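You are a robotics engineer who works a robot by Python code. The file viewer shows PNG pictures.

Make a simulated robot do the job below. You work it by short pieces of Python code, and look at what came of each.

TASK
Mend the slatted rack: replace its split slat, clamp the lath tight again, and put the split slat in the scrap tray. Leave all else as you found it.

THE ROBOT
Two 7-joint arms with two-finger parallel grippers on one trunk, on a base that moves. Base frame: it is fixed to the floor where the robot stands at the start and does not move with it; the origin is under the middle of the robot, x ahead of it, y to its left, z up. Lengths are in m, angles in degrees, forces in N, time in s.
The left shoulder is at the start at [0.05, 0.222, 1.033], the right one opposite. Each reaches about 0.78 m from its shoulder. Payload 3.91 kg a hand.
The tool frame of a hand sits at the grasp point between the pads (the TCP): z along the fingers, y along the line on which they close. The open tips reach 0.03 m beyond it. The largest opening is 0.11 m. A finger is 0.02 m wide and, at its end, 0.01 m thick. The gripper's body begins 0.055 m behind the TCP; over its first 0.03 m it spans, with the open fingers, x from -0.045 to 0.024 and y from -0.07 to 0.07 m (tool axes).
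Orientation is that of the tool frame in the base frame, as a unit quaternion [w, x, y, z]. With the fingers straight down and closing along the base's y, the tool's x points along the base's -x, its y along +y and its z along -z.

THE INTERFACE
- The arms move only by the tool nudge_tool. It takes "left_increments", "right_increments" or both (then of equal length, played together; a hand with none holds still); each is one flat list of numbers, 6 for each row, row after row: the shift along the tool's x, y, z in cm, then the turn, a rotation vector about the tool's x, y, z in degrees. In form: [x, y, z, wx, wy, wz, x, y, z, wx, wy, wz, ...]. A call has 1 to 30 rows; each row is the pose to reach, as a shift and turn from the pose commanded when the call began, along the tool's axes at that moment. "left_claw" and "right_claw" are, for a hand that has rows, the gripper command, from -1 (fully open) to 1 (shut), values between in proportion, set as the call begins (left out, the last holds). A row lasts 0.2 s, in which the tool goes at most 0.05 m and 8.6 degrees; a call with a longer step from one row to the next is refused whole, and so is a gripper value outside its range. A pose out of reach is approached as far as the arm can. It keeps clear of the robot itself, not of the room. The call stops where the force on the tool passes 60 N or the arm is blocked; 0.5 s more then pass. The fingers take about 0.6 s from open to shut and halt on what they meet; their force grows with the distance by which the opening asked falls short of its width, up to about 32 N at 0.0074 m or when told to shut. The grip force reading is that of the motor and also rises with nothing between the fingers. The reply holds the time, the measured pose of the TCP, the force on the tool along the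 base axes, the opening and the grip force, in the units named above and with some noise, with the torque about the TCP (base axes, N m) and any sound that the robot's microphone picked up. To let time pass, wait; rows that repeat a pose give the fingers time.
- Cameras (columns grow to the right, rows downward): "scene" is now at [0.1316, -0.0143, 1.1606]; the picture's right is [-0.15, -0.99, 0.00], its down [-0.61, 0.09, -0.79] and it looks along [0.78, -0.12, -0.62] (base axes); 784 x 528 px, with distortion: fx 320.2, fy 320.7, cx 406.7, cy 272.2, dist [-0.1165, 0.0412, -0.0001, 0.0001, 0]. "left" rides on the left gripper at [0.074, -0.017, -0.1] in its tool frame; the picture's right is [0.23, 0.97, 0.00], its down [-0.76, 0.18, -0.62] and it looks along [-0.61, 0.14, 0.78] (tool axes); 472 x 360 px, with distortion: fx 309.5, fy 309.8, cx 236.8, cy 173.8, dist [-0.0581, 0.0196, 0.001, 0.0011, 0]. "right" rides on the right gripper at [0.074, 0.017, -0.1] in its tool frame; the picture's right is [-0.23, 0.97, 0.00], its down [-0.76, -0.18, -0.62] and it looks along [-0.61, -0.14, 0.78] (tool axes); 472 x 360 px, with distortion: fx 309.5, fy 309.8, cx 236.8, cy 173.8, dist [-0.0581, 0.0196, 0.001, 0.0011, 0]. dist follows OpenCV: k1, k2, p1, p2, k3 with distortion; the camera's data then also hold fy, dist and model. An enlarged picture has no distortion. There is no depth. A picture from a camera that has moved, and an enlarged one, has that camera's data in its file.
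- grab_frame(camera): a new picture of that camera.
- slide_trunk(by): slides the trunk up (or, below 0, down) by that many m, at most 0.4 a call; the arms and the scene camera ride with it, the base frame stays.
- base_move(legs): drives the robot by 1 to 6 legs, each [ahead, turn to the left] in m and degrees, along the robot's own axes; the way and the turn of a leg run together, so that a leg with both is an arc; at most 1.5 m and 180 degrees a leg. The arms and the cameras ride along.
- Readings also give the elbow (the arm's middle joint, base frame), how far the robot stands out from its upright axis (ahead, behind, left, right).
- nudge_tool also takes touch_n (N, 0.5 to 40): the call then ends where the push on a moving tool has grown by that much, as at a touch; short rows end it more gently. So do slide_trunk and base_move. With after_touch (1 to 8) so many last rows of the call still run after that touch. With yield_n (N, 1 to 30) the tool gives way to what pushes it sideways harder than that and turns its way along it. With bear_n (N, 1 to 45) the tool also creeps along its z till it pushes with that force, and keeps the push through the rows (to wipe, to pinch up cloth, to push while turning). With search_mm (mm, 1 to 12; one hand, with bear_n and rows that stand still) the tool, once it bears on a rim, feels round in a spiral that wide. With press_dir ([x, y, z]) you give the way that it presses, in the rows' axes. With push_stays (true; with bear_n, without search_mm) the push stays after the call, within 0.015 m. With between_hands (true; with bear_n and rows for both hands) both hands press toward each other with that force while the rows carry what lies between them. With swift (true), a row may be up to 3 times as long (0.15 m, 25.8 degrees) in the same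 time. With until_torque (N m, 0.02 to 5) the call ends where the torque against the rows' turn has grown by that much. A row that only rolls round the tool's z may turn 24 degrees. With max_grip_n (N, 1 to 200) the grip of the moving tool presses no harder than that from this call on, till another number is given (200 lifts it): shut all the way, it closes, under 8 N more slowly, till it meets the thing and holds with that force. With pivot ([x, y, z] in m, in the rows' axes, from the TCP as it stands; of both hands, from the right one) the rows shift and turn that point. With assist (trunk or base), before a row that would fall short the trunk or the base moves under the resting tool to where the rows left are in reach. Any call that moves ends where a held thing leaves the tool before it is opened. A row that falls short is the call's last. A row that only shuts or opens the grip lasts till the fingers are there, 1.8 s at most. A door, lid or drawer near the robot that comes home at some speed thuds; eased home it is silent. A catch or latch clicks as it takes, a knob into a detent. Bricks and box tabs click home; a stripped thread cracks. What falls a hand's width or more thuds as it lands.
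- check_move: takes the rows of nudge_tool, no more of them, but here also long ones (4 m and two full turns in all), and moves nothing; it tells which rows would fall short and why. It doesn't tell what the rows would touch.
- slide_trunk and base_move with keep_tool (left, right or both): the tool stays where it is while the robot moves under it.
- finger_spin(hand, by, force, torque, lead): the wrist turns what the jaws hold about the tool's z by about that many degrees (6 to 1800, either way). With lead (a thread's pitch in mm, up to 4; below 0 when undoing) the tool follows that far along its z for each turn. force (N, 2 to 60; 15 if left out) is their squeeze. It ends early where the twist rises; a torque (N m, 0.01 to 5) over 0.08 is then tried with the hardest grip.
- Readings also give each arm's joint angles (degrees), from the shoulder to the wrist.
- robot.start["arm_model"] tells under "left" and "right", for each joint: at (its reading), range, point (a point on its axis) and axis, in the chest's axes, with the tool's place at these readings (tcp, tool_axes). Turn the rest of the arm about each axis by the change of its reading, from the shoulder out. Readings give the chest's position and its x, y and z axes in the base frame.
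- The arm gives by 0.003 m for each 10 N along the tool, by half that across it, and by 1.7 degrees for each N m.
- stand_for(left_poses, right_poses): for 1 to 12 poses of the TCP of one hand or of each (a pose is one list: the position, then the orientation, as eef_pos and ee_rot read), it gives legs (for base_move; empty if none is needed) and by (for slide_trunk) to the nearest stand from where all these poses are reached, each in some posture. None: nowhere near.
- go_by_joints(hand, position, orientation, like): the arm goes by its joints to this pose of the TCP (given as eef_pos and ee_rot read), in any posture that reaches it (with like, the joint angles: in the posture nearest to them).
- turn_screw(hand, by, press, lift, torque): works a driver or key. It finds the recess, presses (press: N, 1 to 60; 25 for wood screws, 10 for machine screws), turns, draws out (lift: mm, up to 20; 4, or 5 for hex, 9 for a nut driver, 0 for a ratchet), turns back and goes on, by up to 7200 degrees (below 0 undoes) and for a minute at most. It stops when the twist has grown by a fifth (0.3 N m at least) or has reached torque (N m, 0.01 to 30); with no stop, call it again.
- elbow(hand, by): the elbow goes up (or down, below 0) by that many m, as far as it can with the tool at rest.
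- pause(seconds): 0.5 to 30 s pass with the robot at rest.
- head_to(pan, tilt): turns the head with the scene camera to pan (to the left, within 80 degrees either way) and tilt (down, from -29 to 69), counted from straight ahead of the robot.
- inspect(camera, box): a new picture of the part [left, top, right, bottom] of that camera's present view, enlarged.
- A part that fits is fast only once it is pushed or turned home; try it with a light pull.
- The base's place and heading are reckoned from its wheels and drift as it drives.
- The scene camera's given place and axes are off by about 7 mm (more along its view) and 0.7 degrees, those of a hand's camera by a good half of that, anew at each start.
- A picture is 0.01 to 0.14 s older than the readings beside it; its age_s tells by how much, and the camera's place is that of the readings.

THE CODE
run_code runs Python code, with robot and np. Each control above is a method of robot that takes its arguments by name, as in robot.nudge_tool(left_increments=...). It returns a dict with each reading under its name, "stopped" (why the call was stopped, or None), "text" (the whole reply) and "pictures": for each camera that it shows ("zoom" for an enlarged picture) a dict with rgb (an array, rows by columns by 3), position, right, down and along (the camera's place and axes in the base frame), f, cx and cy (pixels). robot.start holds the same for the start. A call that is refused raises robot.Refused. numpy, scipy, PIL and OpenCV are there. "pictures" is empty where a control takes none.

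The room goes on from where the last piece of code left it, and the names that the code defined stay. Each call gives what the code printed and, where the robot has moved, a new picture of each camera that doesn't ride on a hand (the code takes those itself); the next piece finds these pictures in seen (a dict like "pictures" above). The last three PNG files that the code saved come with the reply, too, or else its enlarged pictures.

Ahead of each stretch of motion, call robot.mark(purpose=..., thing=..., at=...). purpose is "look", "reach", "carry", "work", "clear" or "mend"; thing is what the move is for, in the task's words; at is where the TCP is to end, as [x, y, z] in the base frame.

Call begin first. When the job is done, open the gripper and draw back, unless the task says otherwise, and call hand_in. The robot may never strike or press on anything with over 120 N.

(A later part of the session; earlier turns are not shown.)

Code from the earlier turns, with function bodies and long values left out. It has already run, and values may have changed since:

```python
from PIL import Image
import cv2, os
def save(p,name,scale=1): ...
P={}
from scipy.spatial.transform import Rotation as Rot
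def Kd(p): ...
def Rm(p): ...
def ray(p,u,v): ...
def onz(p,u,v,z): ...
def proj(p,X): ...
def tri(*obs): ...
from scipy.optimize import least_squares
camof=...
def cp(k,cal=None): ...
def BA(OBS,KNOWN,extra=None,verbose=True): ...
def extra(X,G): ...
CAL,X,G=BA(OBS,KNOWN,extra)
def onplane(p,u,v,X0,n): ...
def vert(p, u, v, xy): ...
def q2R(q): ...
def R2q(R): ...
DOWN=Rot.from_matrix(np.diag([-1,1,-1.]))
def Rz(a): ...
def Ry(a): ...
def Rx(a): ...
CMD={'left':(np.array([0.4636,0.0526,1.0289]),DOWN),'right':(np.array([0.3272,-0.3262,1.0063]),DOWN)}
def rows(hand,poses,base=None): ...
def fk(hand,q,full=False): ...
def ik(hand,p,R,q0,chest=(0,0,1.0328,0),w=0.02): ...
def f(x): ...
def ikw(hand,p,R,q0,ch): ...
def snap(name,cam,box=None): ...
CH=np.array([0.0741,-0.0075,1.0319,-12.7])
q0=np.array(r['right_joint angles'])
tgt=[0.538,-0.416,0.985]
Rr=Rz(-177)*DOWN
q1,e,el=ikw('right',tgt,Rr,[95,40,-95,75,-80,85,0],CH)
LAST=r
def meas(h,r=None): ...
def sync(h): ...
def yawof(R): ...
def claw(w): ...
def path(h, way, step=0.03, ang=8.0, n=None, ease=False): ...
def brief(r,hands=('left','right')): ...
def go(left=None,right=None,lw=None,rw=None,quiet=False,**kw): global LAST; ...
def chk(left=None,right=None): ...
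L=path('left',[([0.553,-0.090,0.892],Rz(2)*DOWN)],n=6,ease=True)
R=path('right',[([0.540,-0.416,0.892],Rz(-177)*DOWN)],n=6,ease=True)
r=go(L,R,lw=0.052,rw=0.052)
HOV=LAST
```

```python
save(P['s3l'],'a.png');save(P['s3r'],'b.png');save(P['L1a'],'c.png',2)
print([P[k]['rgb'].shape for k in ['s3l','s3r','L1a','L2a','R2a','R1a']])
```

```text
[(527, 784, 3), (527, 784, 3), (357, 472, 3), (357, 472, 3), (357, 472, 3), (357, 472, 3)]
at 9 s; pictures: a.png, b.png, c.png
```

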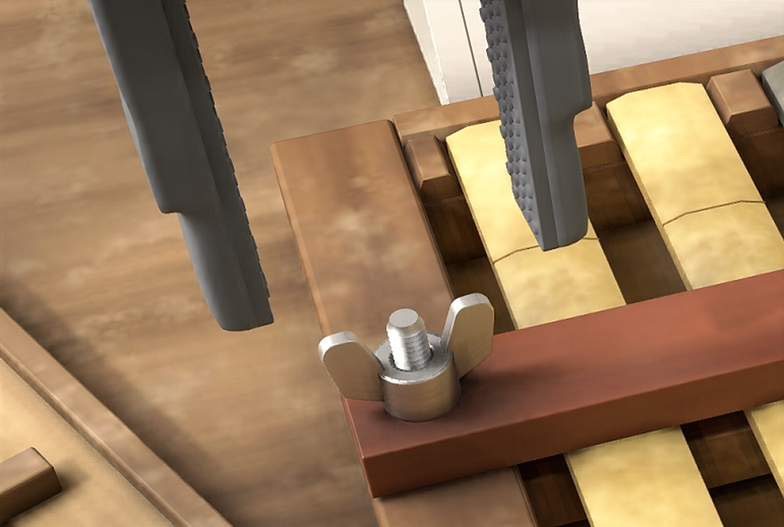

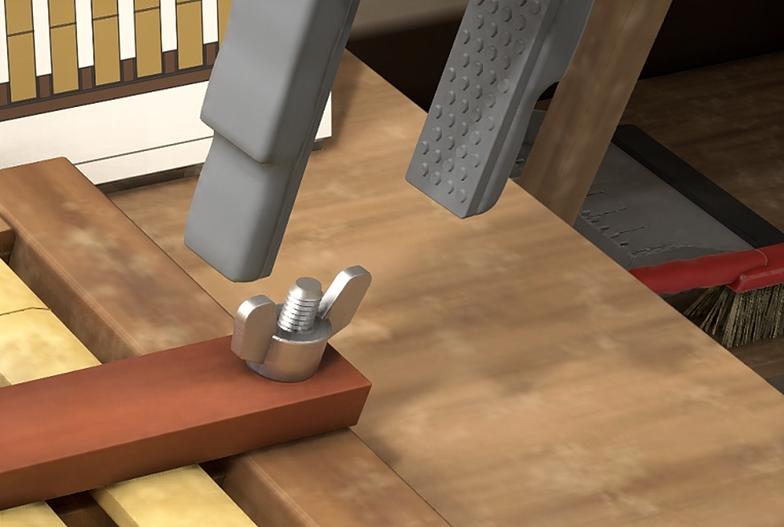

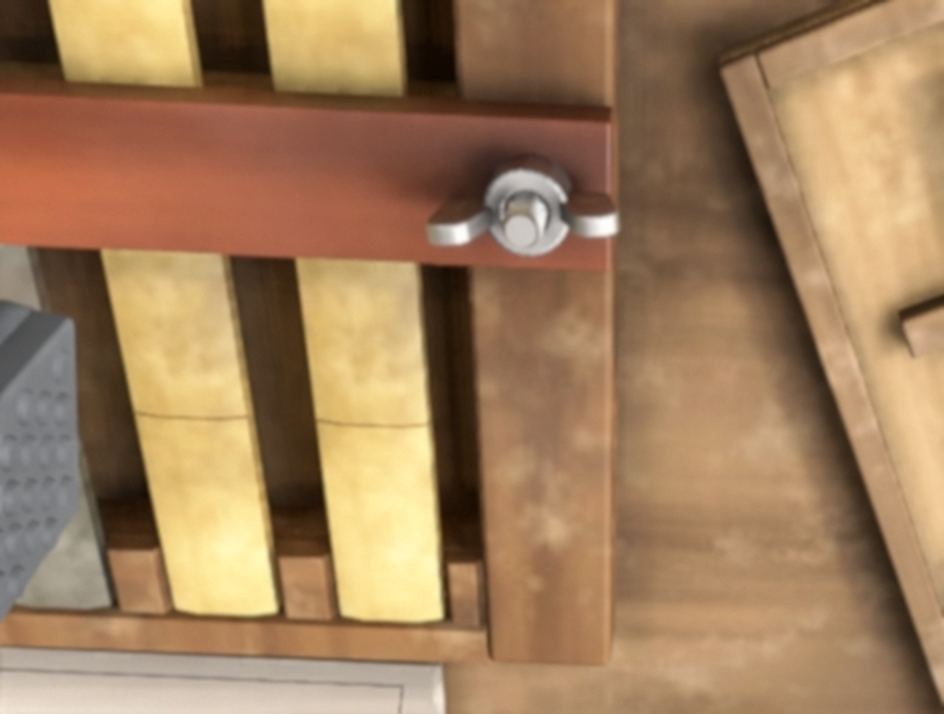

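```python
def h2(k,u,v): return (k,(u+.5)/2-.5,(v+.5)/2-.5)
OBS2={
'studL':('stud',[h2('L2a',456,295),h2('L1a',519,230),('s3l',404,318)]),
'studR':('stud',[h2('R2a',521,317),h2('R1a',531,179),('s3r',309,285)]),
'lathFL':('lath',[h2('L2a',641,118),h2('L1a',610,122),('s3l',363,459)]),
'lathRL':('lath',[h2('L2a',557,348),h2('L1a',607,270)]),
'lathFR':('lath',[h2('R2a',668,345),h2('R1a',617,216),('s3r',372,384)]),
'lathRR':('lath',[h2('R2a',654,69),h2('R1a',606,49)]),
'rackRL':('side',[h2('L1a',610,664),('s3l',271,144),h2('L2',414,457)]),
'rackFR':('side',[h2('R1a',644,637),('s2b',627,391),h2('R2',572,416)]),
'rackFL':('side',[('s2a',269,473)]),
'rackRR':('side',[('s2b',277,54)]),
'n7':('slat',[h2('R1a',385,429),('s2b',392,310),h2('R2a',290,652)]),
'n6':('slat',[h2('R1a',207,452),('s2b',295,334),h2('R2',205,332)]),
'r1':('slat',[h2('L1a',373,426),]),
'r2':('slat',[h2('L1a',192,419),('s3l',715,206),h2('L2',187,281)]),
'bFR':('board',[h2('L1a',720,66),h2('L2a',811,37),('s2a',168,320)]),
}
# fingertip corners: (pic,u,v,hand,reading,sx,sy)
TIPS=[h2('L2a',165,157)+('left',HOV,1,-1),h2('L2a',804,294)+('left',HOV,1,1),h2('L2a',735,482)+('left',HOV,-1,1),
h2('R2a',158,489)+('right',HOV,1,-1),h2('R2a',222,662)+('right',HOV,-1,-1),h2('R2a',760,364)+('right',HOV,1,1),
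h2('L0',217,169)+('left',robot.start,1,-1),h2('L0',695,272)+('left',robot.start,1,1),h2('L0',665,330)+('left',robot.start,-1,1),
h2('R0',264,271)+('right',robot.start,1,-1),h2('R0',295,326)+('right',robot.start,-1,-1),h2('R0',725,176)+('right',robot.start,1,1),
('s3l',273,321,'left',HOV,1,1),('s3l',544,250,'left',HOV,1,-1),('s3l',515,196,'left',HOV,-1,-1),
('s3r',271,275,'right',HOV,-1,-1),('s3r',463,218,'right',HOV,-1,1),('s3r',406,179,'right',HOV,1,1),
('fL',179,390,'left',robot.start,1,1),('fL',197,354,'left',robot.start,-1,1),('fL',655,353,'left',robot.start,1,-1),('fR',303,455,'right',robot.start,1,1)]
def perp(p,u,v,X):
    o,w=ray(p,u,v); d=X-o; return d-w*(d@w)
def BA2(OBS,TIPS,extra=None):
    names=list(OBS); groups=sorted({g for g,_ in OBS.values() if g})
    X0=[onz(cp(OBS[n][1][0][0]),*OBS[n][1][0][1:],0.82) for n in names]
    x0=np.r_[CAL['s'],CAL['l'],CAL['r'],0,0,0,np.ravel(X0),[0.82]*len(groups)]
    used={o[0] for n in names for o in OBS[n][1]}|{t[0] for t in TIPS}
    def un(x):
        return {'s':x[0:6],'l':x[6:12],'r':x[12:18]},x[18:21],dict(zip(names,x[21:21+3*len(names)].reshape(-1,3))),dict(zip(groups,x[21+3*len(names):]))
    def tip(t,g):
        p,R=meas(t[3],t[4]); return p+R.apply([t[5]*(0.009+g[0]),t[6]*(t[4][t[3]+'_gripper_width']/2+g[1]),0.03+g[2]])
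    def f(x):
        cal,g,X,G=un(x); r=list(g/0.001)
        r+=list(cal['s'][:3]/[0.004,0.004,0.007])+list(cal['s'][3:]/np.radians(0.5))
        for c in 'lr': r+=list(cal[c][:3]/0.003)+list(cal[c][3:]/np.radians(0.3))
        C={k:cp(k,cal) for k in used}
        for n in names:
            gr_,o=OBS[n]
            for k,u,v in o: r+=list(perp(C[k],u,v,X[n])/0.0005)
            if gr_: r.append((X[n][2]-G[gr_])/0.0003)
        for t in TIPS: r+=list(perp(C[t[0]],t[1],t[2],tip(t,g))/(0.0008 if camof[t[0]]=='s' else 0.0004))
        if extra: r+=extra(X,G)
        return np.array(r)
    s=least_squares(f,x0,x_scale=0.001,loss='soft_l1',f_scale=2)
    cal,g,X,G=un(s.x); print('cost',s.cost,'tipgeo',g*1000)
    for c in cal: print(c,cal[c][:3]*1000,np.degrees(cal[c][3:]))
    for n in names: print(n,X[n],[round(1000*float(np.linalg.norm(perp(cp(k,cal),u,v,X[n]))),1) for k,u,v in OBS[n][1]])
    print([round(1000*float(np.linalg.norm(perp(cp(t[0],cal),t[1],t[2],tip(t,g)))),1) for t in TIPS])
    return cal,X,G
CAL,X,G=BA2(OBS2,TIPS,extra)
print(np.linalg.norm(X['studL']-X['studR']))
```

```text
cost 251.95177259307428 tipgeo [ 0.4168  0.7694 -0.4167]
s [ 6.6933  0.9723 10.4416] [ 0.1094 -0.4939  0.3545]
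l [3.7631 0.0869 5.5082] [ 0.1687 -0.0087  0.1065]
r [-3.4339 -0.3122 -1.5735] [ 0.1003 -0.2364 -0.1556]
studL [ 0.5627 -0.0902  0.8399] [0.3, 0.4, 0.1]
studR [ 0.5495 -0.4226  0.8399] [0.1, 0.3, 0.2]
lathFL [ 0.5486 -0.0736  0.8185] [0.2, 0.1, 0.4]
lathRL [ 0.5782 -0.075   0.8186] [0.4, 0.4]
lathFR [ 0.5341 -0.4378  0.8186] [0.2, 0.2, 0.0]
lathRR [ 0.5637 -0.439   0.8185] [0.1, 0.1]
rackRL [ 0.6885 -0.0792  0.8043] [0.4, 0.2, 0.9]
rackFR [ 0.4251 -0.4335  0.8041] [0.0, 0.2, 0.2]
rackFL [ 0.4387 -0.0699  0.8041] [0.2]
rackRR [ 0.6742 -0.4428  0.8041] [0.3]
n7 [ 0.4933 -0.3812  0.8065] [0.2, 1.3, 3.1]
n6 [ 0.4953 -0.3373  0.8068] [2.1, 0.5, 33.1]
r1 [ 0.6194 -0.1317  0.8066] [0.0]
r2 [ 0.6177 -0.1742  0.8066] [0.9, 0.7, 0.2]
bFR [ 0.5453 -0.0515  0.7891] [0.3, 0.5, 0.3]
[0.3, 0.4, 1.4, 0.5, 0.2, 0.4, 1.0, 0.5, 1.2, 0.6, 0.7, 0.6, 0.4, 0.6, 0.4, 0.8, 0.8, 0.8, 0.7, 1.2, 0.9, 0.2]
0.3326889591062293
at 9 s; pictures: none, as the robot has not moved
```

```python
OBS2['n7']=('slat',OBS2['n7'][1][:2]);OBS2['n6']=('slat',OBS2['n6'][1][:2])
OBS2['n5']=('slat',[('s2b',195,360),h2('R2',205,332)])
CAL,X,G=BA2(OBS2,TIPS,extra)
print(np.linalg.norm(X['studL']-X['studR']))
for k,pts in (('L2a',[(318,272),(600,320)]),('R2a',[(374,349),(668,281)])):
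    a,b=[onz(cp(k),*h2(k,*p)[1:],G['stud']-0.001) for p in pts]; d=a-b
    print(k,a,b,(a+b)/2,np.degrees(np.arctan(-d[0]/d[1])))
```

```text
cost 39.3523248622779 tipgeo [ 0.4923  1.0922 -0.2055]
s [ 7.5855  1.4647 10.1586] [ 0.1237 -0.5907  0.3718]
l [ 3.7061 -0.0056  4.8621] [0.1404 0.036  0.0802]
r [-2.8706 -0.518  -3.2888] [-0.0358 -0.4755  0.0498]
studL [ 0.5627 -0.0902  0.8395] [0.3, 0.4, 0.1]
studR [ 0.5495 -0.4227  0.8394] [0.1, 0.4, 0.3]
lathFL [ 0.5485 -0.0735  0.8181] [0.3, 0.1, 0.3]
lathRL [ 0.5783 -0.0748  0.8182] [0.5, 0.4]
lathFR [ 0.5339 -0.4379  0.8182] [0.2, 0.3, 0.1]
lathRR [ 0.5639 -0.4393  0.8182] [0.2, 0.2]
rackRL [ 0.6884 -0.079   0.8044] [0.3, 0.2, 1.0]
rackFR [ 0.4244 -0.4329  0.8042] [0.2, 0.2, 0.3]
rackFL [ 0.4382 -0.0698  0.8042] [0.2]
rackRR [ 0.6737 -0.4423  0.8041] [0.4]
n7 [ 0.4932 -0.3802  0.8058] [0.2, 0.2]
n6 [ 0.495  -0.3383  0.8059] [0.2, 0.2]
r1 [ 0.6198 -0.1318  0.8058] [0.0]
r2 [ 0.6183 -0.1746  0.8058] [0.9, 0.6, 0.2]
bFR [ 0.5451 -0.0514  0.789 ] [0.3, 0.6, 0.3]
n5 [ 0.4966 -0.297   0.8057] [0.6, 0.6]
[0.2, 0.4, 1.4, 0.6, 0.3, 0.2, 1.0, 0.5, 1.2, 0.5, 0.6, 0.8, 0.2, 0.5, 0.3, 0.8, 0.5, 0.5, 0.5, 1.0, 0.9, 0.6]
0.3328325850760647
L2a [ 0.5646 -0.1039  0.8384] [ 0.5627 -0.0748  0.8384] [ 0.5636 -0.0894  0.8384] 3.650847262738062
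R2a [ 0.5483 -0.408   0.8384] [ 0.5501 -0.4374  0.8384] [ 0.5492 -0.4227  0.8384] 3.405235712856241
at 9 s; pictures: none, as the robot has not moved
```

```python
sync('left');sync('right')
SL=X['studL'][:2].copy();SR=X['studR'][:2].copy();ZL=G['lath']
zg=ZL+0.004+0.03
RL=Rz(3.5)*DOWN;RR=Rz(-176.5)*DOWN
L=path('left',[([*SL,0.878],RL),([*SL,zg],RL)],n=6,ease=True);R=path('right',[([*SR,0.878],RR),([*SR,zg],RR)],n=6,ease=True)
robot.mark(purpose="reach",thing="wing nuts of the lath",at=[*map(float,SL),float(zg)])
r=go(L,R)
snap('L3a','left',[145,85,315,215]);snap('R3a','right',[160,85,330,215])
save(P['L3a'],'a.png',2);save(P['R3a'],'b.png',2)
for k,s in (('L3a',SL),('R3a',SR)): print(proj(cp(k),[*s,G['stud']])*2+.5)
```

```text
t 10.3 stopped=None
 left p=[ 0.562  -0.0904  0.8513] yaw=3.7 z=[ 0.004  0.002 -1.   ] F=[0.0, -0.4, -0.4] T=[0.02, -0.02, 0.0] w=0.0523 g=0.0 j=[  94   14  -94   77  -86   88 -101]
 right p=[ 0.5504 -0.4216  0.854 ] yaw=-176.3 z=[-0.002 -0.    -1.   ] F=[-0.1, -0.1, 1.3] T=[-0.01, 0.02, 0.01] w=0.0523 g=0.1 j=[ 100   40 -106   66  -80   84    8]
  >> left joints allow a turn about the tool's z of: [70.0, -270.0]
  >> right joints allow a turn about the tool's z of: [160.0, -180.0]
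[[449.5382 350.2254]]
[[485.046  361.6857]]
at 10 s; pictures: scene, a.png, b.png
```

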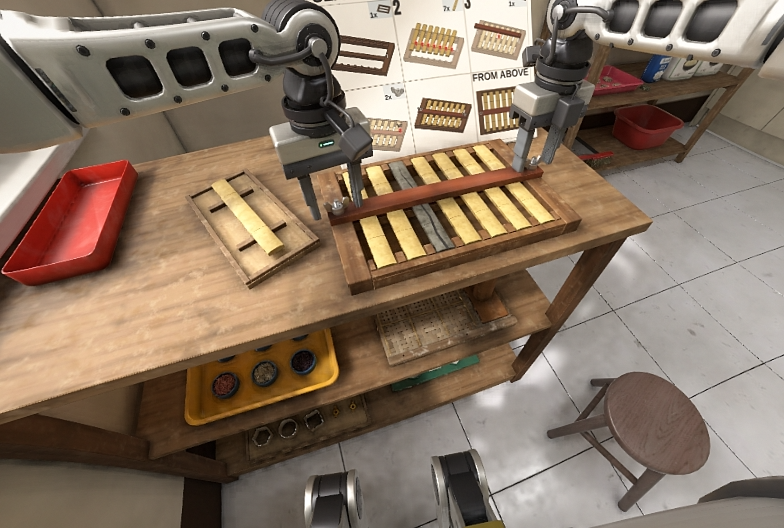

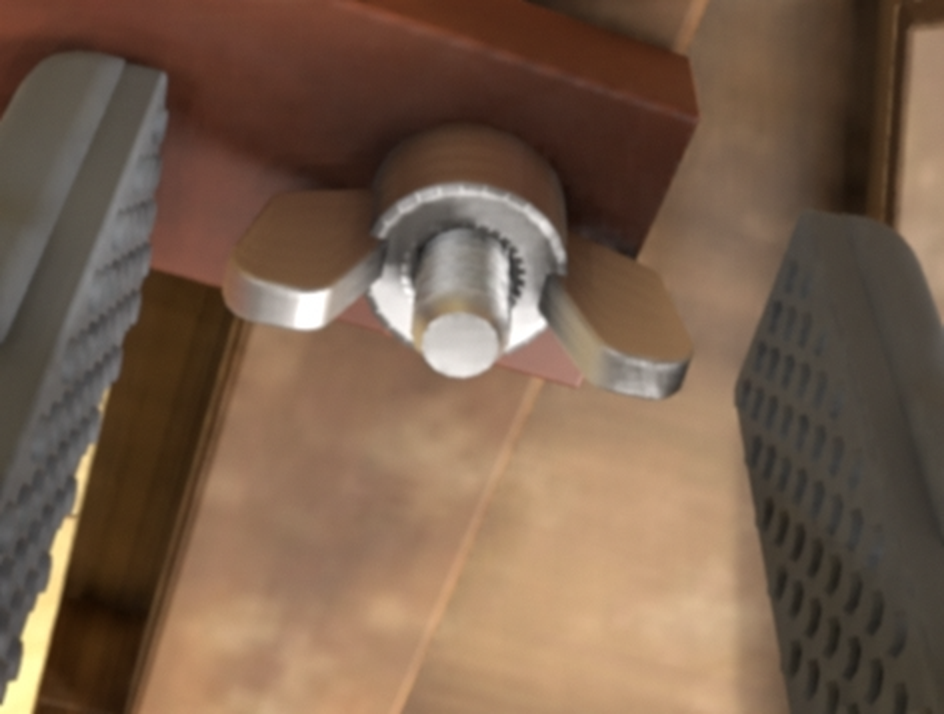

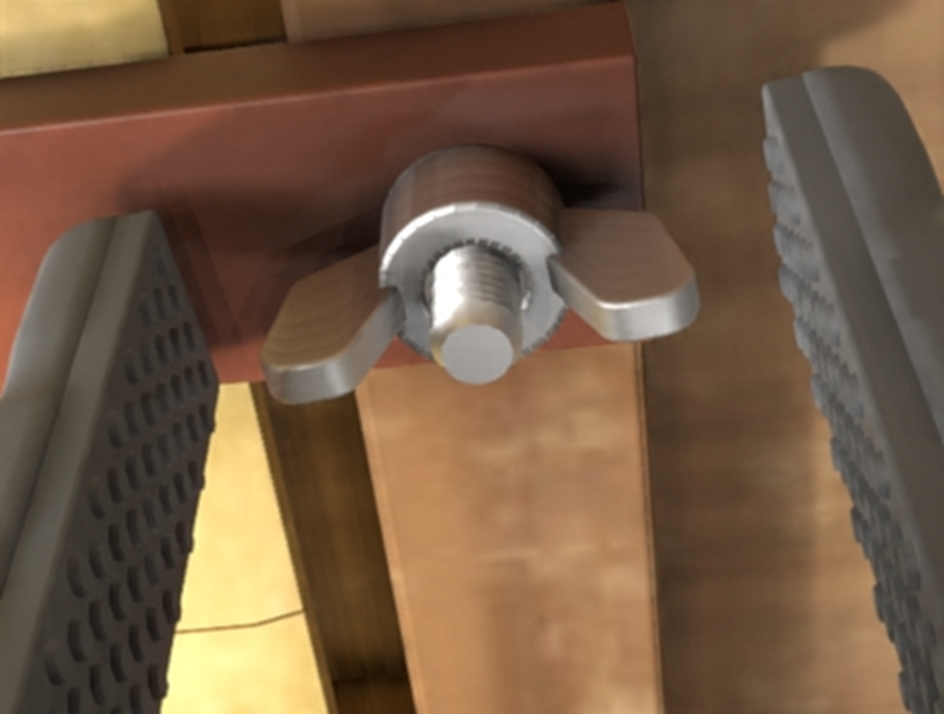

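```python
OBS2['studL'][1].append(h2('L3a',461,345));OBS2['studR'][1].append(h2('R3a',477,354))
OBS2['lathFL'][1].append(h2('L3a',699,120));OBS2['lathRL'][1].append(h2('L3a',578,387));OBS2['lathRR'][1].append(h2('R3a',636,56))
CAL,X,G=BA2(OBS2,TIPS,extra)
for k,h,uv in (('L3a','left',(461,345)),('R3a','right',(477,354))):
    p=onz(cp(k),*h2(k,*uv)[1:],G['stud']); print(h,p,meas(h)[0],CMD[h][0])
for i in range(4):
    a=robot.grab_frame(camera='left')['pictures']['left']['position'];b=robot.grab_frame(camera='right')['pictures']['right']['position'];print(a,b)
print(P['L3a']['position'],P['R3a']['position'])
```

```text
cost 43.41535441928382 tipgeo [ 0.4925  1.115  -0.1117]
s [ 7.7517  1.4518 10.1428] [ 0.101  -0.6173  0.3461]
l [3.3982 0.1164 4.855 ] [0.1984 0.1346 0.1002]
r [-2.6663 -0.4104 -3.3441] [ 0.0155 -0.529  -0.0219]
studL [ 0.5625 -0.0899  0.8393] [0.5, 0.4, 0.1, 0.6]
studR [ 0.5497 -0.4226  0.8391] [0.4, 0.3, 0.4, 0.5]
lathFL [ 0.5484 -0.0733  0.8179] [0.3, 0.1, 0.3, 0.3]
lathRL [ 0.578  -0.0745  0.818 ] [0.5, 0.5, 0.6]
lathFR [ 0.534  -0.4378  0.8179] [0.3, 0.4, 0.0]
lathRR [ 0.5641 -0.4391  0.8179] [0.5, 0.1, 0.4]
rackRL [ 0.6883 -0.0788  0.8042] [0.4, 0.2, 1.0]
rackFR [ 0.4245 -0.4329  0.804 ] [0.3, 0.2, 0.3]
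rackFL [ 0.4381 -0.0698  0.804 ] [0.2]
rackRR [ 0.6738 -0.4421  0.8039] [0.4]
n7 [ 0.4933 -0.38    0.8057] [0.2, 0.2]
n6 [ 0.4951 -0.3381  0.8057] [0.2, 0.2]
r1 [ 0.6196 -0.1315  0.8057] [0.0]
r2 [ 0.6181 -0.1744  0.8057] [1.1, 0.6, 0.3]
bFR [ 0.5449 -0.0512  0.7888] [0.2, 0.5, 0.3]
n5 [ 0.4965 -0.2969  0.8056] [0.6, 0.6]
[0.2, 0.4, 1.4, 0.5, 0.2, 0.3, 1.0, 0.5, 1.2, 0.5, 0.5, 0.7, 0.3, 0.6, 0.4, 0.7, 0.6, 0.6, 0.5, 1.0, 0.9, 0.6]
left [ 0.5622 -0.0895  0.8392] [ 0.562  -0.0904  0.8513] [ 0.5627 -0.0902  0.8522]
right [ 0.5502 -0.4222  0.8392] [ 0.5504 -0.4216  0.854 ] [ 0.5495 -0.4227  0.8522]
[ 0.4893 -0.1112  0.9517] [ 0.6256 -0.4348  0.9538]
[ 0.4893 -0.1112  0.9517] [ 0.6256 -0.4348  0.9538]
[ 0.4893 -0.1112  0.9517] [ 0.6256 -0.4348  0.9538]
[ 0.4893 -0.1112  0.9517] [ 0.6256 -0.4348  0.9538]
[ 0.4893 -0.1112  0.9517] [ 0.6256 -0.4348  0.9538]
at 10 s; pictures: none, as the robot has not moved
```

```python
pL=CMD['left'][0]+[0.0002,0.0007,0.0005];pR=CMD['right'][0]+[-0.0002,-0.0006,-0.0015]
robot.mark(purpose="work",thing="wing nuts of the lath",at=[float(x) for x in pL])
r=go([(pL,RL)]*3,[(pR,RR)]*3,lw=0,rw=0)
YL,YR=3.5,-176.5
def roll(h,p,y0,y1,n): return [(np.array(p),Rz(y0+(y1-y0)*(i+1)/n)*DOWN) for i in range(n)]
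if abs(r['left_gripper_width']-0.036)<0.005 and abs(r['right_gripper_width']-0.036)<0.005:
    r=go(roll('left',pL,YL,YL+20,4),roll('right',pR,YR,YR+20,4))
    YL+=20;YR+=20
    snap('a','left',[145,85,315,215]);save(P['a'],'a.png');snap('b','right',[160,85,330,215]);save(P['b'],'b.png')
```

```text
t 11.3 stopped=None
 left p=[ 0.5635 -0.0895  0.8526] yaw=3.7 z=[-0.002 -0.004 -1.   ] F=[-0.6, -2.5, -0.8] T=[-0.02, -0.02, 0.03] w=0.0360 g=31.9 j=[  94   14  -94   76  -86   88 -101]
 right p=[ 0.5493 -0.4223  0.8531] yaw=-176.3 z=[-0.     0.002 -1.   ] F=[0.5, 2.7, 1.8] T=[0.02, 0.04, -0.01] w=0.0363 g=32.6 j=[ 100   40 -106   66  -79   84    8]
  >> left joints allow a turn about the tool's z of: [70.0, -270.0]
  >> right joints allow a turn about the tool's z of: [160.0, -180.0]
t 12.5 stopped=None
 left p=[ 0.5633 -0.089   0.8527] yaw=23.7 z=[ 0.003 -0.004 -1.   ] F=[1.6, -2.1, -0.7] T=[-0.02, -0.01, -0.03] w=0.0360 g=32.1 j=[ 94  14 -94  77 -85  88 -81]
 right p=[ 0.5492 -0.422   0.8532] yaw=-156.5 z=[ 0.002  0.002 -1.   ] F=[-1.7, 5.1, 1.7] T=[-0.05, -0.05, -0.1] w=0.0363 g=31.7 j=[  99   41 -104   66  -80   85  -12]
  >> left joints allow a turn about the tool's z of: [90.0, -250.0]
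  >> right joints allow a turn about the tool's z of: [180.0, -160.0]
at 13 s; pictures: scene, a.png, b.png
```

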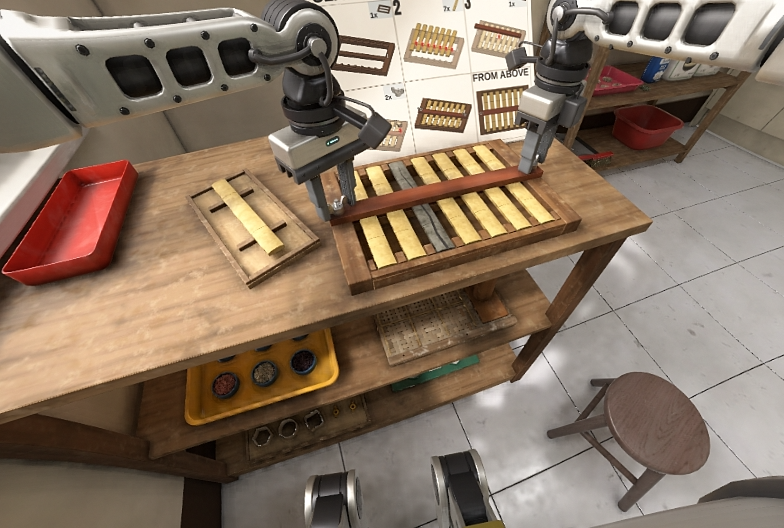

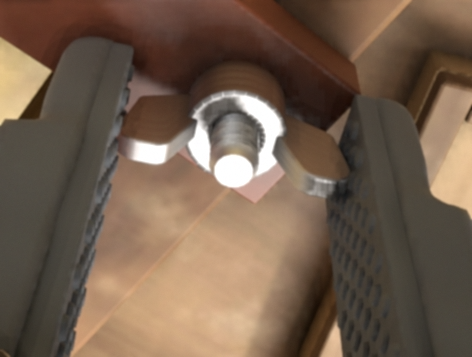

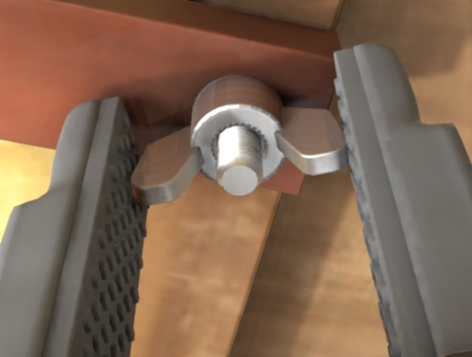

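```python
pL=pL+[-0.0004,-0.0003,0];pR=pR+[0,0.0005,0]
def rollrows(h,p,dy,n,hold=0):
    # rows that roll about the tool's z by dy (CCW from above is +), with a small shift made in the first rows
    p0,R0=CMD[h]; d=R0.inv().apply(np.array(p)-p0)*100; out=[]
    for i in range(hold): out+=list(d)+[0,0,0]
    for i in range(n): out+=list(d)+[0,0,-dy*(i+1)/n]
    return [float(x) for x in out]
def spin(dy,n,hold=0,w=None,hands=('left','right'),P_=None,quiet=False,**kw):
    global LAST
    a={}
    for h in hands:
        a[h+'_increments']=rollrows(h,P_[h],dy,n,hold)
        if w is not None: a[h+'_claw']=claw(w)
    r=robot.nudge_tool(**a,**kw);LAST=r
    for h in hands:
        if r['stopped']: sync(h)
        else: CMD[h]=(np.array(P_[h]),Rz(dy)*CMD[h][1])
    if not quiet: brief(r,hands)
    return r
PP={'left':pL,'right':pR}
r=spin(146.5,8,P_=PP)
TURN=166.5
snap('a','left',[145,85,315,215]);save(P['a'],'a.png');snap('b','right',[160,85,330,215]);save(P['b'],'b.png')
```

```text
t 14.5 stopped=None
 left p=[ 0.5617 -0.0912  0.8518] yaw=170.2 z=[ 0.     0.004 -1.   ] F=[-2.4, -1.5, 0.1] T=[0.03, 0.06, -0.04] w=0.0360 g=32.2 j=[ 96  13 -98  76 -83  85  66]
 right p=[ 0.5495 -0.4215  0.8538] yaw=-10.0 z=[ 0.004 -0.002 -1.   ] F=[-1.3, 0.3, 4.0] T=[0.0, -0.06, -0.05] w=0.0363 g=31.8 j=[  95   41  -98   67  -85   88 -158]
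  >> left joints allow a turn about the tool's z of: [230.0, -110.0]
  >> right joints allow a turn about the tool's z of: [330.0, -10.0]
at 15 s; pictures: scene, a.png, b.png
```

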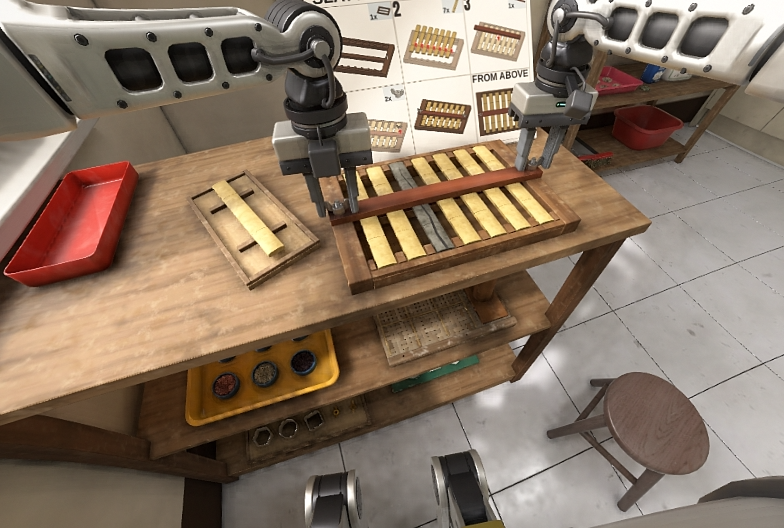

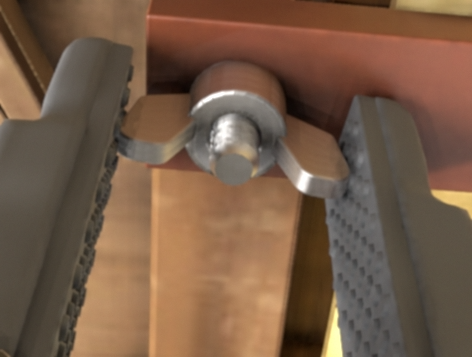

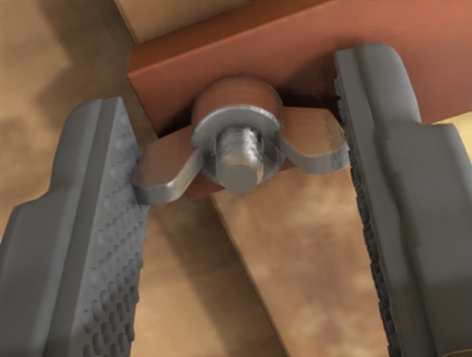

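```python
def rollrows(h,p,dy,n,hold=0,lead=0):
    p0,R0=CMD[h]; d=R0.inv().apply(np.array(p)-p0)*100; out=[]
    for i in range(hold): out+=list(d)+[0,0,0]
    for i in range(n): out+=list(d+[0,0,-lead*100*(i+1)/n])+[0,0,-dy*(i+1)/n]
    return [float(x) for x in out]
def spin(dy,n,hold=0,w=None,hands=('left','right'),lead=0,quiet=False,**kw):
    global LAST
    a={}
    for h in hands:
        a[h+'_increments']=rollrows(h,PP[h],dy,n,hold,lead)
        if w is not None: a[h+'_claw']=claw(w)
    r=robot.nudge_tool(**a,**kw);LAST=r
    for h in hands:
        if r['stopped']: sync(h)
        else:
            PP[h]=PP[h]+[0,0,lead]; CMD[h]=(np.array(PP[h]),Rz(dy)*CMD[h][1])
    if not quiet: brief(r,hands)
    return r
PP['right']=PP['right']+[0,0,0.0008];PP['left']=PP['left']+[0,0,0.0005]
r=spin(-180,8,hold=2,w=0.047)
r=spin(180,8,hold=2,w=0.030,lead=0.000625);TURN+=180
snap('a','left',[145,85,315,215]);save(P['a'],'a.png');snap('b','right',[160,85,330,215]);save(P['b'],'b.png')
```

```text
t 17.6 stopped=None
 left p=[ 0.5608 -0.0886  0.8535] yaw=-9.9 z=[ 0.002 -0.002 -1.   ] F=[-0.9, 0.0, 0.1] T=[0.03, 0.02, 0.03] w=0.0471 g=0.0 j=[  93   14  -93   77  -87   88 -114]
 right p=[ 0.5484 -0.4217  0.8537] yaw=169.8 z=[ 0.006 -0.001 -1.   ] F=[-0.4, 0.3, -0.3] T=[-0.03, -0.04, 0.02] w=0.0471 g=0.0 j=[  97   41 -101   67  -82   86   22]
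  >> left joints allow a turn about the tool's z of: [50.0, -290.0]
  >> right joints allow a turn about the tool's z of: [150.0, -190.0]
t 20.7 stopped=None
 left p=[ 0.5613 -0.0896  0.8544] yaw=170.2 z=[ 0.01   0.001 -1.   ] F=[1.3, -3.2, -0.9] T=[0.0, -0.09, -0.06] w=0.0360 g=25.7 j=[ 95  14 -97  77 -84  85  66]
 right p=[ 0.5509 -0.4208  0.853 ] yaw=-9.6 z=[ 0.     0.004 -1.   ] F=[0.1, 3.5, 0.8] T=[-0.02, 0.06, -0.04] w=0.0362 g=25.5 j=[  93   41  -96   67  -86   88 -158]
  >> left joints allow a turn about the tool's z of: [230.0, -110.0]
  >> right joints allow a turn about the tool's z of: [330.0, -10.0]
at 21 s; pictures: scene, a.png, b.png
```

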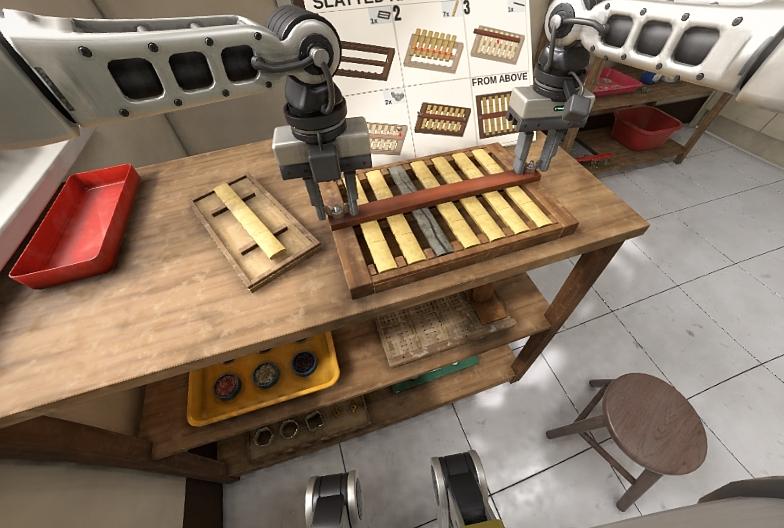

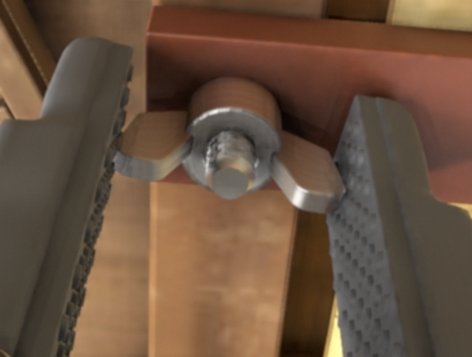

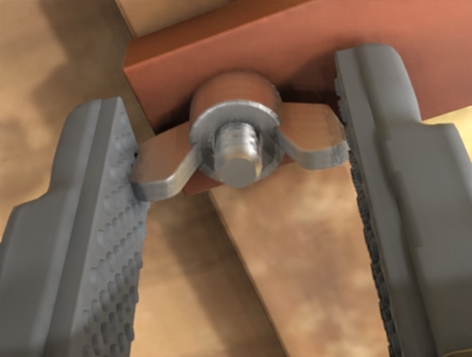

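```python
print(LAST['chest position'],LAST['robot x, y, heading'])
def line(r,hands=('left','right')):
    return ' | '.join('%s F%s Tz%.2f w%.4f'%(np.round(meas(h,r)[0]-PP[h],4)*1000,r[h+'_ft_force'],r[h+'_torque'][2],r[h+'_gripper_width']) for h in hands)+' cz %.3f'%r['chest position'][2]
def cycles(n,sgn=1,hands=('left','right')):
    global TURN
    tiles=[]
    for i in range(n):
        r=spin(-180*sgn,8,hold=1,w=0.047,quiet=True,hands=hands); print(' back',line(r,hands))
        if r['stopped']: brief(r);break
        r=spin(180*sgn,8,hold=2,w=0.030,lead=0.000625*sgn,quiet=True,hands=hands);TURN+=180*sgn; print(TURN,r['t'],line(r,hands))
        a=robot.grab_frame(camera='left')['pictures']['left']['rgb'][85:215,145:315];b=robot.grab_frame(camera='right')['pictures']['right']['rgb'][85:215,160:330]
        tiles.append(np.vstack([a,b]))
        bad=r['stopped'] or any(abs(r[h+'_gripper_width']-0.036)>0.0015 or np.linalg.norm(r[h+'_ft_force'])>12 or abs(r[h+'_torque'][2])>0.25 for h in hands) or 'sound' in r['text']
        if bad: brief(r);break
    if tiles: Image.fromarray(np.hstack(tiles)).save('t.png')
cycles(6)
```

```text
[0.0744, -0.008, 1.042] [0.075, -0.009, -12.6]
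 back [-0.6  0.4  0.1] F[0.5, 0.4, -0.6] Tz-0.01 w0.0469 | [0.3 0.5 1.2] F[-0.7, 1.0, -0.7] Tz0.02 w0.0473 cz 1.043
526.5 26.1 [-2.4 -0.5 -0.4] F[-1.8, -2.8, 0.5] Tz0.01 w0.0362 | [-0.3  0.1  1.4] F[1.8, 0.5, -0.5] Tz-0.04 w0.0362 cz 1.041
 back [-0.4 -0.8  0.7] F[0.0, -0.4, 0.0] Tz-0.01 w0.0470 | [0.5 0.2 2.3] F[0.2, -0.1, 1.1] Tz0.02 w0.0473 cz 1.034
706.5 31.4 [ 0.7  0.6 -0.4] F[3.0, -2.5, -0.3] Tz-0.01 w0.0363 | [0.4 0.8 2. ] F[0.1, 0.6, 0.2] Tz-0.02 w0.0362 cz 1.034
 back [-1.1 -0.8 -0.4] F[-0.3, -0.2, 0.2] Tz-0.04 w0.0474 | [-0.1 -1.4  2.4] F[0.5, -0.5, 0.5] Tz-0.02 w0.0471 cz 1.042
886.5 36.8 [-1.5 -1.1 -0.6] F[-0.2, -2.1, 0.9] Tz-0.02 w0.0363 | [1.  0.8 1.3] F[1.0, 1.2, 0.4] Tz-0.03 w0.0363 cz 1.052
 back [-1.3  0.9 -0.6] F[0.8, -0.1, -1.0] Tz0.02 w0.0471 | [0.4 0.7 1.6] F[0.2, -0.1, 0.6] Tz0.02 w0.0470 cz 1.061
1066.5 42.1 [-0.2  0.6 -0.1] F[-0.5, 0.1, 0.1] Tz0.00 w0.0361 | [0.3 0.1 2.1] F[0.9, 2.8, 0.6] Tz-0.07 w0.0361 cz 1.061
 back [-1.1 -0.   0.1] F[-0.6, 0.9, -0.3] Tz-0.01 w0.0472 | [0.2 1.3 1.8] F[-0.1, -0.5, -0.2] Tz0.03 w0.0470 cz 1.061
1246.5 47.4 [-0.  -1.  -0.6] F[1.2, -1.5, -0.1] Tz0.00 w0.0363 | [-0.7  2.   2.4] F[0.2, 1.1, 0.4] Tz-0.01 w0.0364 cz 1.061
 back [-0.6  0.9 -0.1] F[-0.2, 0.8, -0.6] Tz-0.02 w0.0472 | [0.1 0.7 2.1] F[-0.1, 0.4, -0.2] Tz-0.03 w0.0472 cz 1.061
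1426.5 52.6 [ 0.1  0.4 -0.2] F[-0.9, -1.1, -0.6] Tz-0.04 w0.0363 | [0.6 1.8 2.1] F[1.2, 2.6, 0.0] Tz0.00 w0.0365 cz 1.061
at 53 s; pictures: scene, t.png
```

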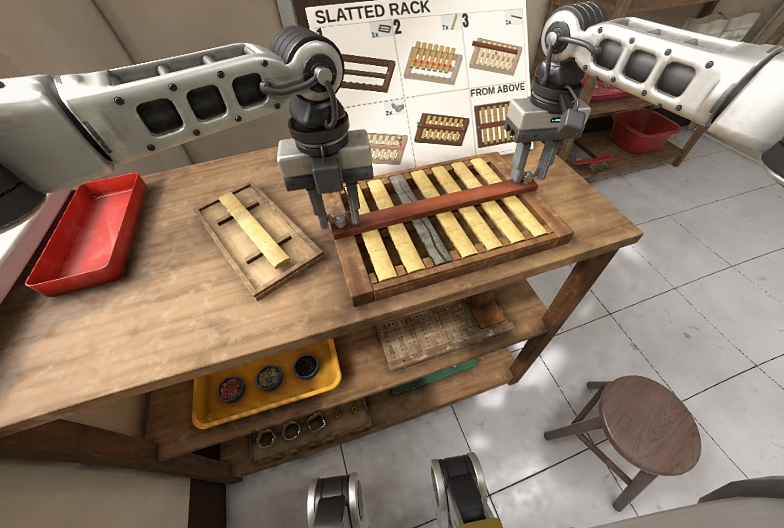

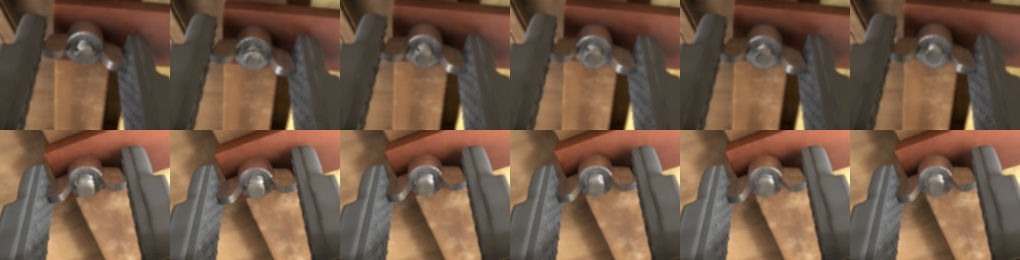

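```python
PP['right']=PP['right']+[0,0,-0.001]
cycles(8)
snap('s4l','scene',[300,185,380,250]);snap('s4r','scene',[495,145,575,205])
```

```text
back [ 0.4  0.5 -0.4] F[-0.5, -0.4, 0.0] Tz-0.01 w0.0469 | [0.1 1.  1.3] F[-0.5, -0.8, 0.2] Tz0.03 w0.0471 cz 1.059
1606.5 57.6 [ 0.5  0.2 -0.4] F[-0.8, -0.7, 1.2] Tz-0.02 w0.0360 | [0.3 1.  1.1] F[-0.7, 0.4, 0.0] Tz-0.02 w0.0361 cz 1.059
 back [-1.6  0.8 -0.4] F[-0.6, -0.9, -0.4] Tz-0.03 w0.0470 | [0.2 0.9 1.3] F[0.0, 0.5, -0.5] Tz-0.01 w0.0473 cz 1.061
1786.5 62.8 [-1.3  0.5 -1. ] F[-0.3, 0.1, -0.8] Tz0.00 w0.0361 | [0.4 0.9 0.9] F[0.2, -0.3, -0.6] Tz-0.01 w0.0363 cz 1.061
 back [-1.5  0.6 -0.9] F[0.1, 0.1, 0.4] Tz0.01 w0.0474 | [0.8 0.5 0.3] F[0.2, -0.2, -0.3] Tz-0.01 w0.0472 cz 1.063
1966.5 68.2 [-0.8 -0.3 -1.5] F[0.3, -1.0, -1.1] Tz0.02 w0.0363 | [0.  1.5 2.1] F[0.7, 0.5, 0.0] Tz0.00 w0.0362 cz 1.057
 back [-2.   0.2  0.2] F[-0.4, 0.6, -0.4] Tz0.04 w0.0472 | [-0.1  1.1  1.9] F[-0.3, -1.0, 0.1] Tz0.01 w0.0472 cz 1.057
2146.5 73.4 [-0.2 -0.  -0.6] F[2.3, -2.1, 1.3] Tz-0.03 w0.0364 | [-0.4  1.5  1.2] F[-0.8, -0.2, -0.2] Tz-0.01 w0.0365 cz 1.057
 back [-1.9 -0.4  0.2] F[-0.5, 0.5, 0.0] Tz-0.04 w0.0472 | [-0.1  1.2  2. ] F[0.1, -0.3, -0.1] Tz-0.03 w0.0472 cz 1.059
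2326.5 78.7 [-2.1 -0.6 -0.3] F[-0.5, 0.7, 0.1] Tz0.00 w0.0366 | [0.2 1.6 1.3] F[-1.1, 0.2, -0.3] Tz-0.01 w0.0360 cz 1.059
 back [ 0.3  1.5 -0.2] F[-0.5, 0.6, 0.3] Tz-0.01 w0.0473 | [0.4 0.1 1.2] F[-0.3, 0.6, 0.1] Tz-0.01 w0.0474 cz 1.059
2506.5 84.0 [-1.6  0.4 -1.2] F[-0.1, 1.1, 0.2] Tz-0.01 w0.0363 | [ 0.7 -0.7  1.7] F[-0.3, 0.0, 0.7] Tz0.02 w0.0361 cz 1.059
 back [-1.9  0.4 -1.2] F[-0.8, -0.3, 0.1] Tz-0.05 w0.0472 | [ 0.8 -0.6  1.4] F[0.1, 0.8, 0.3] Tz0.01 w0.0473 cz 1.056
2686.5 89.7 [-1.1 -0.2 -0.4] F[0.7, -0.5, 0.1] Tz-0.02 w0.0360 | [ 0.6 -0.5  1.6] F[0.5, 0.0, 0.2] Tz-0.01 w0.0362 cz 1.056
 back [-0.9 -0.1 -0.3] F[-0.6, -0.1, -0.1] Tz0.00 w0.0470 | [0.5 0.5 3.4] F[0.0, -0.9, 0.1] Tz0.02 w0.0473 cz 1.056
2866.5 95.4 [-1.3 -0.5 -0.7] F[0.2, -1.0, -0.3] Tz-0.03 w0.0362 | [-1.3 -0.5  1.9] F[0.2, -0.4, 2.7] Tz-0.01 w0.0359 cz 1.056
at 95 s; pictures: scene, t.png
```

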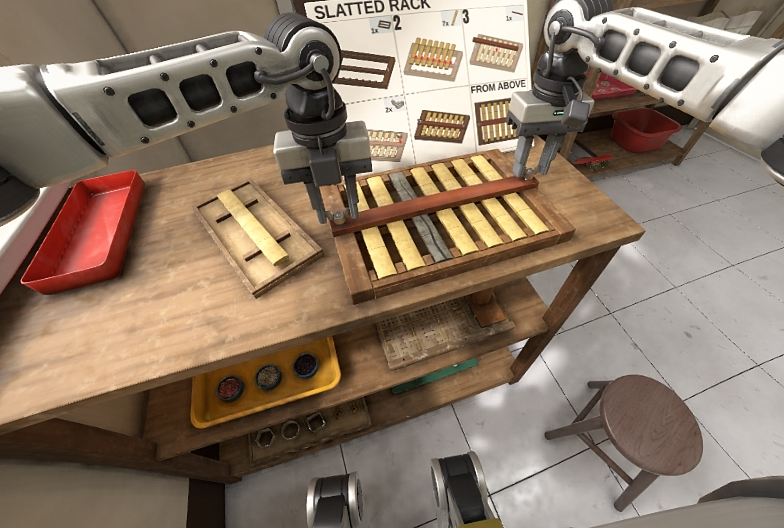

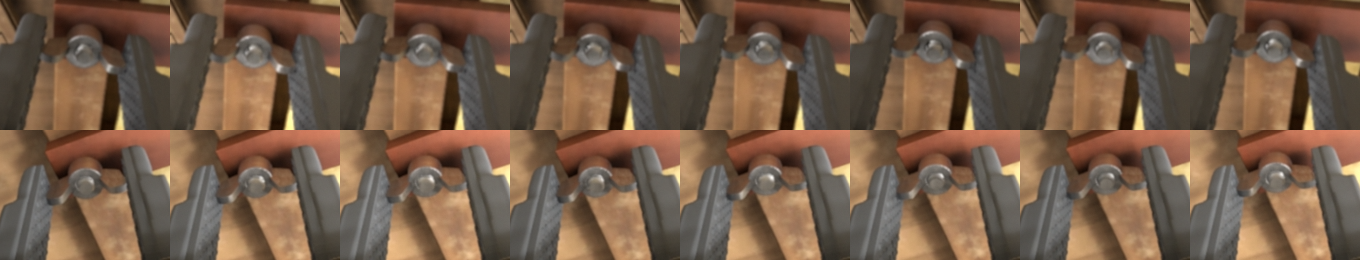

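```python
save(P['s4l'],'a.png');save(P['s4r'],'b.png')
snap('s4g','scene',[370,160,500,285]);save(P['s4g'],'c.png')
brief(LAST);print(CMD['left'][0],CMD['right'][0])
```

```text
t 95.4 stopped=None
 left p=[ 0.5612 -0.0903  0.8618] yaw=170.2 z=[ 0.004 -0.004 -1.   ] F=[0.2, -1.0, -0.3] T=[-0.03, -0.04, -0.03] w=0.0362 g=24.9 j=[ 88  14 -87  77 -93  91  66]
 right p=[ 0.548  -0.4233  0.8617] yaw=-10.0 z=[ 0.     0.002 -1.   ] F=[0.2, -0.4, 2.7] T=[-0.01, 0.03, -0.01] w=0.0359 g=25.1 j=[  84   41  -79   67  -97   94 -158]
  >> left joints allow a turn about the tool's z of: [230.0, -100.0]
  >> right joints allow a turn about the tool's z of: [330.0, -10.0]
[ 0.5625 -0.0898  0.8625] [ 0.5493 -0.4228  0.8598]
at 95 s; pictures: a.png, b.png, c.png
```

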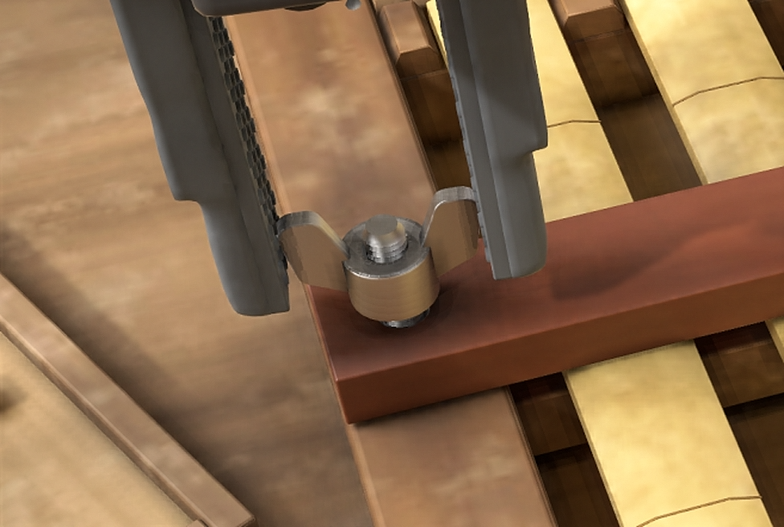

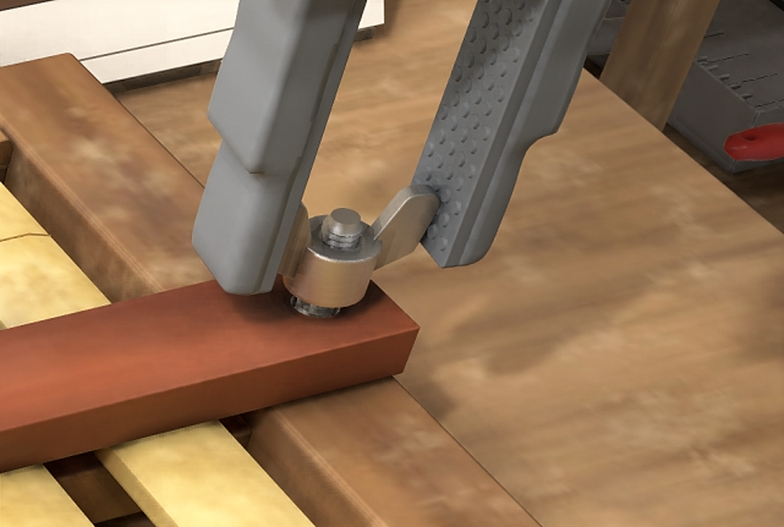

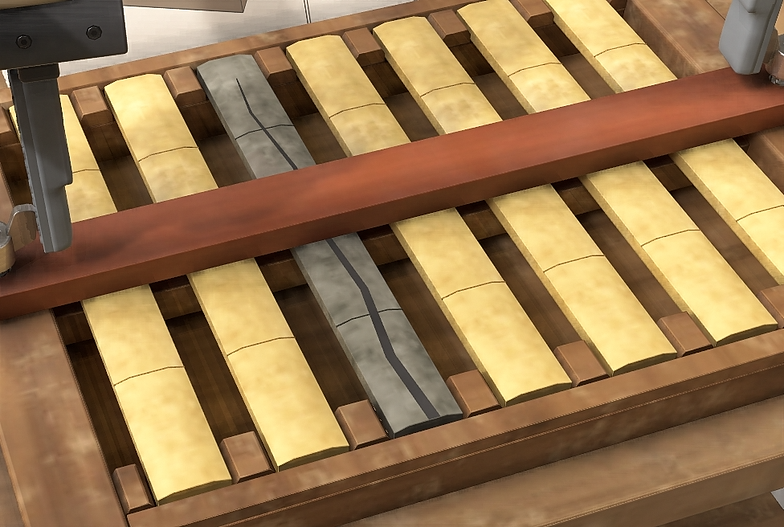

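```python
c=cp('s4l');sl=onz(c,382,226,G['stud']);d=sl[:2]-c['position'][:2];d/=np.linalg.norm(d)
print('stud L',sl,'boss bottom',vert(c,394,321,sl[:2]-d*0.0085),'boss top',vert(c,390,277,sl[:2]-d*0.008),'lath corner',onz(c,336,380,G['lath']))
c=cp('s4r');sr=onz(c,345,216,G['stud']);d=sr[:2]-c['position'][:2];d/=np.linalg.norm(d)
print('stud R',sr,'boss bottom',vert(c,320,307,sr[:2]-d*0.0085),'lath corner',onz(c,419,327,G['lath']))
c=cp('s4g');ze=0.804
g=[onz(c,u,v,ze) for u,v in [(394,435),(463,415),(196,68),(252,55)]];print(np.array(g))
print(np.linalg.norm(g[0]-g[1]),np.linalg.norm(g[0]-g[2]),np.degrees(np.arctan2(*((g[2]+g[3]-g[0]-g[1])[[1,0]]))))
print('lath yaw',np.degrees(np.arctan2(-(sl-sr)[0],(sl-sr)[1])))
CH=np.r_[LAST['chest position'],-12.7]
qL=LAST['left_joint angles'];qR=LAST['right_joint angles']
for lean in (0,15,25,35):
  for y in (-0.29,-0.32):
    q,e,el=ikw('right',[0.554,y,0.84],Rx(lean)*Rz(87.7)*DOWN,qR,CH); print(lean,y,q.round(0),e,el, (Rx(lean)*Rz(87.7)*DOWN).apply([0,0,1]))
```

```text
stud L [ 0.5629 -0.0892  0.8392] boss bottom [ 0.5546 -0.0866  0.8234] boss top [ 0.555  -0.0878  0.8337] lath corner [ 0.5491 -0.073   0.8179]
stud R [ 0.5504 -0.422   0.8392] boss bottom [ 0.5436 -0.4168  0.823 ] lath corner [ 0.5352 -0.4374  0.8179]
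[[ 0.4458 -0.1969  0.804 ]
 [ 0.445  -0.2228  0.804 ]
 [ 0.6705 -0.2044  0.804 ]
 [ 0.6701 -0.2308  0.804 ]]
0.025951805551847625 0.22488281697478793 -1.9751419213486299
lath yaw -2.1468670690654457
0 -0.29 [ 92.  31. -98.  77. -87.  84. 125.] 1.9820260674551813e-07 [ 0.3031 -0.4294  1.0613] [ 0.  0. -1.]
0 -0.32 [ 91.  34. -97.  76. -87.  84. 121.] 1.6965017298492917e-07 [ 0.2933 -0.4405  1.0595] [ 0.  0. -1.]
15 -0.29 [ 87.  36. -92.  75. -78.  80. 117.] 2.8313078659106733e-07 [ 0.2868 -0.4467  1.0432] [ 0.      0.2588 -0.9659]
15 -0.32 [ 87.  38. -91.  72. -77.  81. 112.] 2.451113777594273e-07 [ 0.2788 -0.4544  1.0429] [ 0.      0.2588 -0.9659]
25 -0.29 [ 84.  38. -88.  71. -70.  78. 110.] 3.309618432956724e-07 [ 0.2782 -0.4538  1.0299] [ 0.      0.4226 -0.9063]
25 -0.32 [ 84.  40. -88.  68. -69.  80. 105.] 2.909429349877542e-07 [ 0.272  -0.4595  1.0308] [ 0.      0.4226 -0.9063]
35 -0.29 [ 80.  39. -84.  68. -63.  78. 103.] 3.7769378400805513e-07 [ 0.272  -0.4573  1.0159] [-0.      0.5736 -0.8192]
35 -0.32 [ 80.  40. -85.  63. -61.  81.  99.] 3.4777026563276453e-07 [ 0.268  -0.4612  1.0181] [-0.      0.5736 -0.8192]
at 95 s; pictures: none, as the robot has not moved
```

```python
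def overlay(k,cen,zs,rad,name,box,scale=3):
    c=cp(k);im=cv2.resize(P[k]['rgb'][box[1]:box[3],box[0]:box[2]],None,fx=scale,fy=scale,interpolation=cv2.INTER_CUBIC).copy()
    a=np.linspace(0,2*np.pi,40)
    for z,r_,col in zip(zs,rad,[(0,255,0),(0,0,255),(255,0,255),(0,255,255)]):
        uv=(proj(c,np.c_[cen[0]+r_*np.cos(a),cen[1]+r_*np.sin(a),np.full(40,z)])-box[:2]+.5)*scale-.5
        for u,v in uv: cv2.circle(im,(int(round(u)),int(round(v))),1,col,-1)
    return im
c=cp('s3l');s0=onz(c,404,318,G['stud'])
a=overlay('s3l',s0,[G['lath'],G['lath']+0.0105,G['stud']],[0.0085,0.008,0.003],'a',[310,270,510,450])
b=overlay('s4l',sl,[G['lath']+0.006,G['lath']+0.0165,G['stud'],G['lath']],[0.0085,0.008,0.003,0.005],'b',[290,170,490,350])
Image.fromarray(np.hstack([a,b])).save('a.png')
```

```text
at 95 s; pictures: a.png
```

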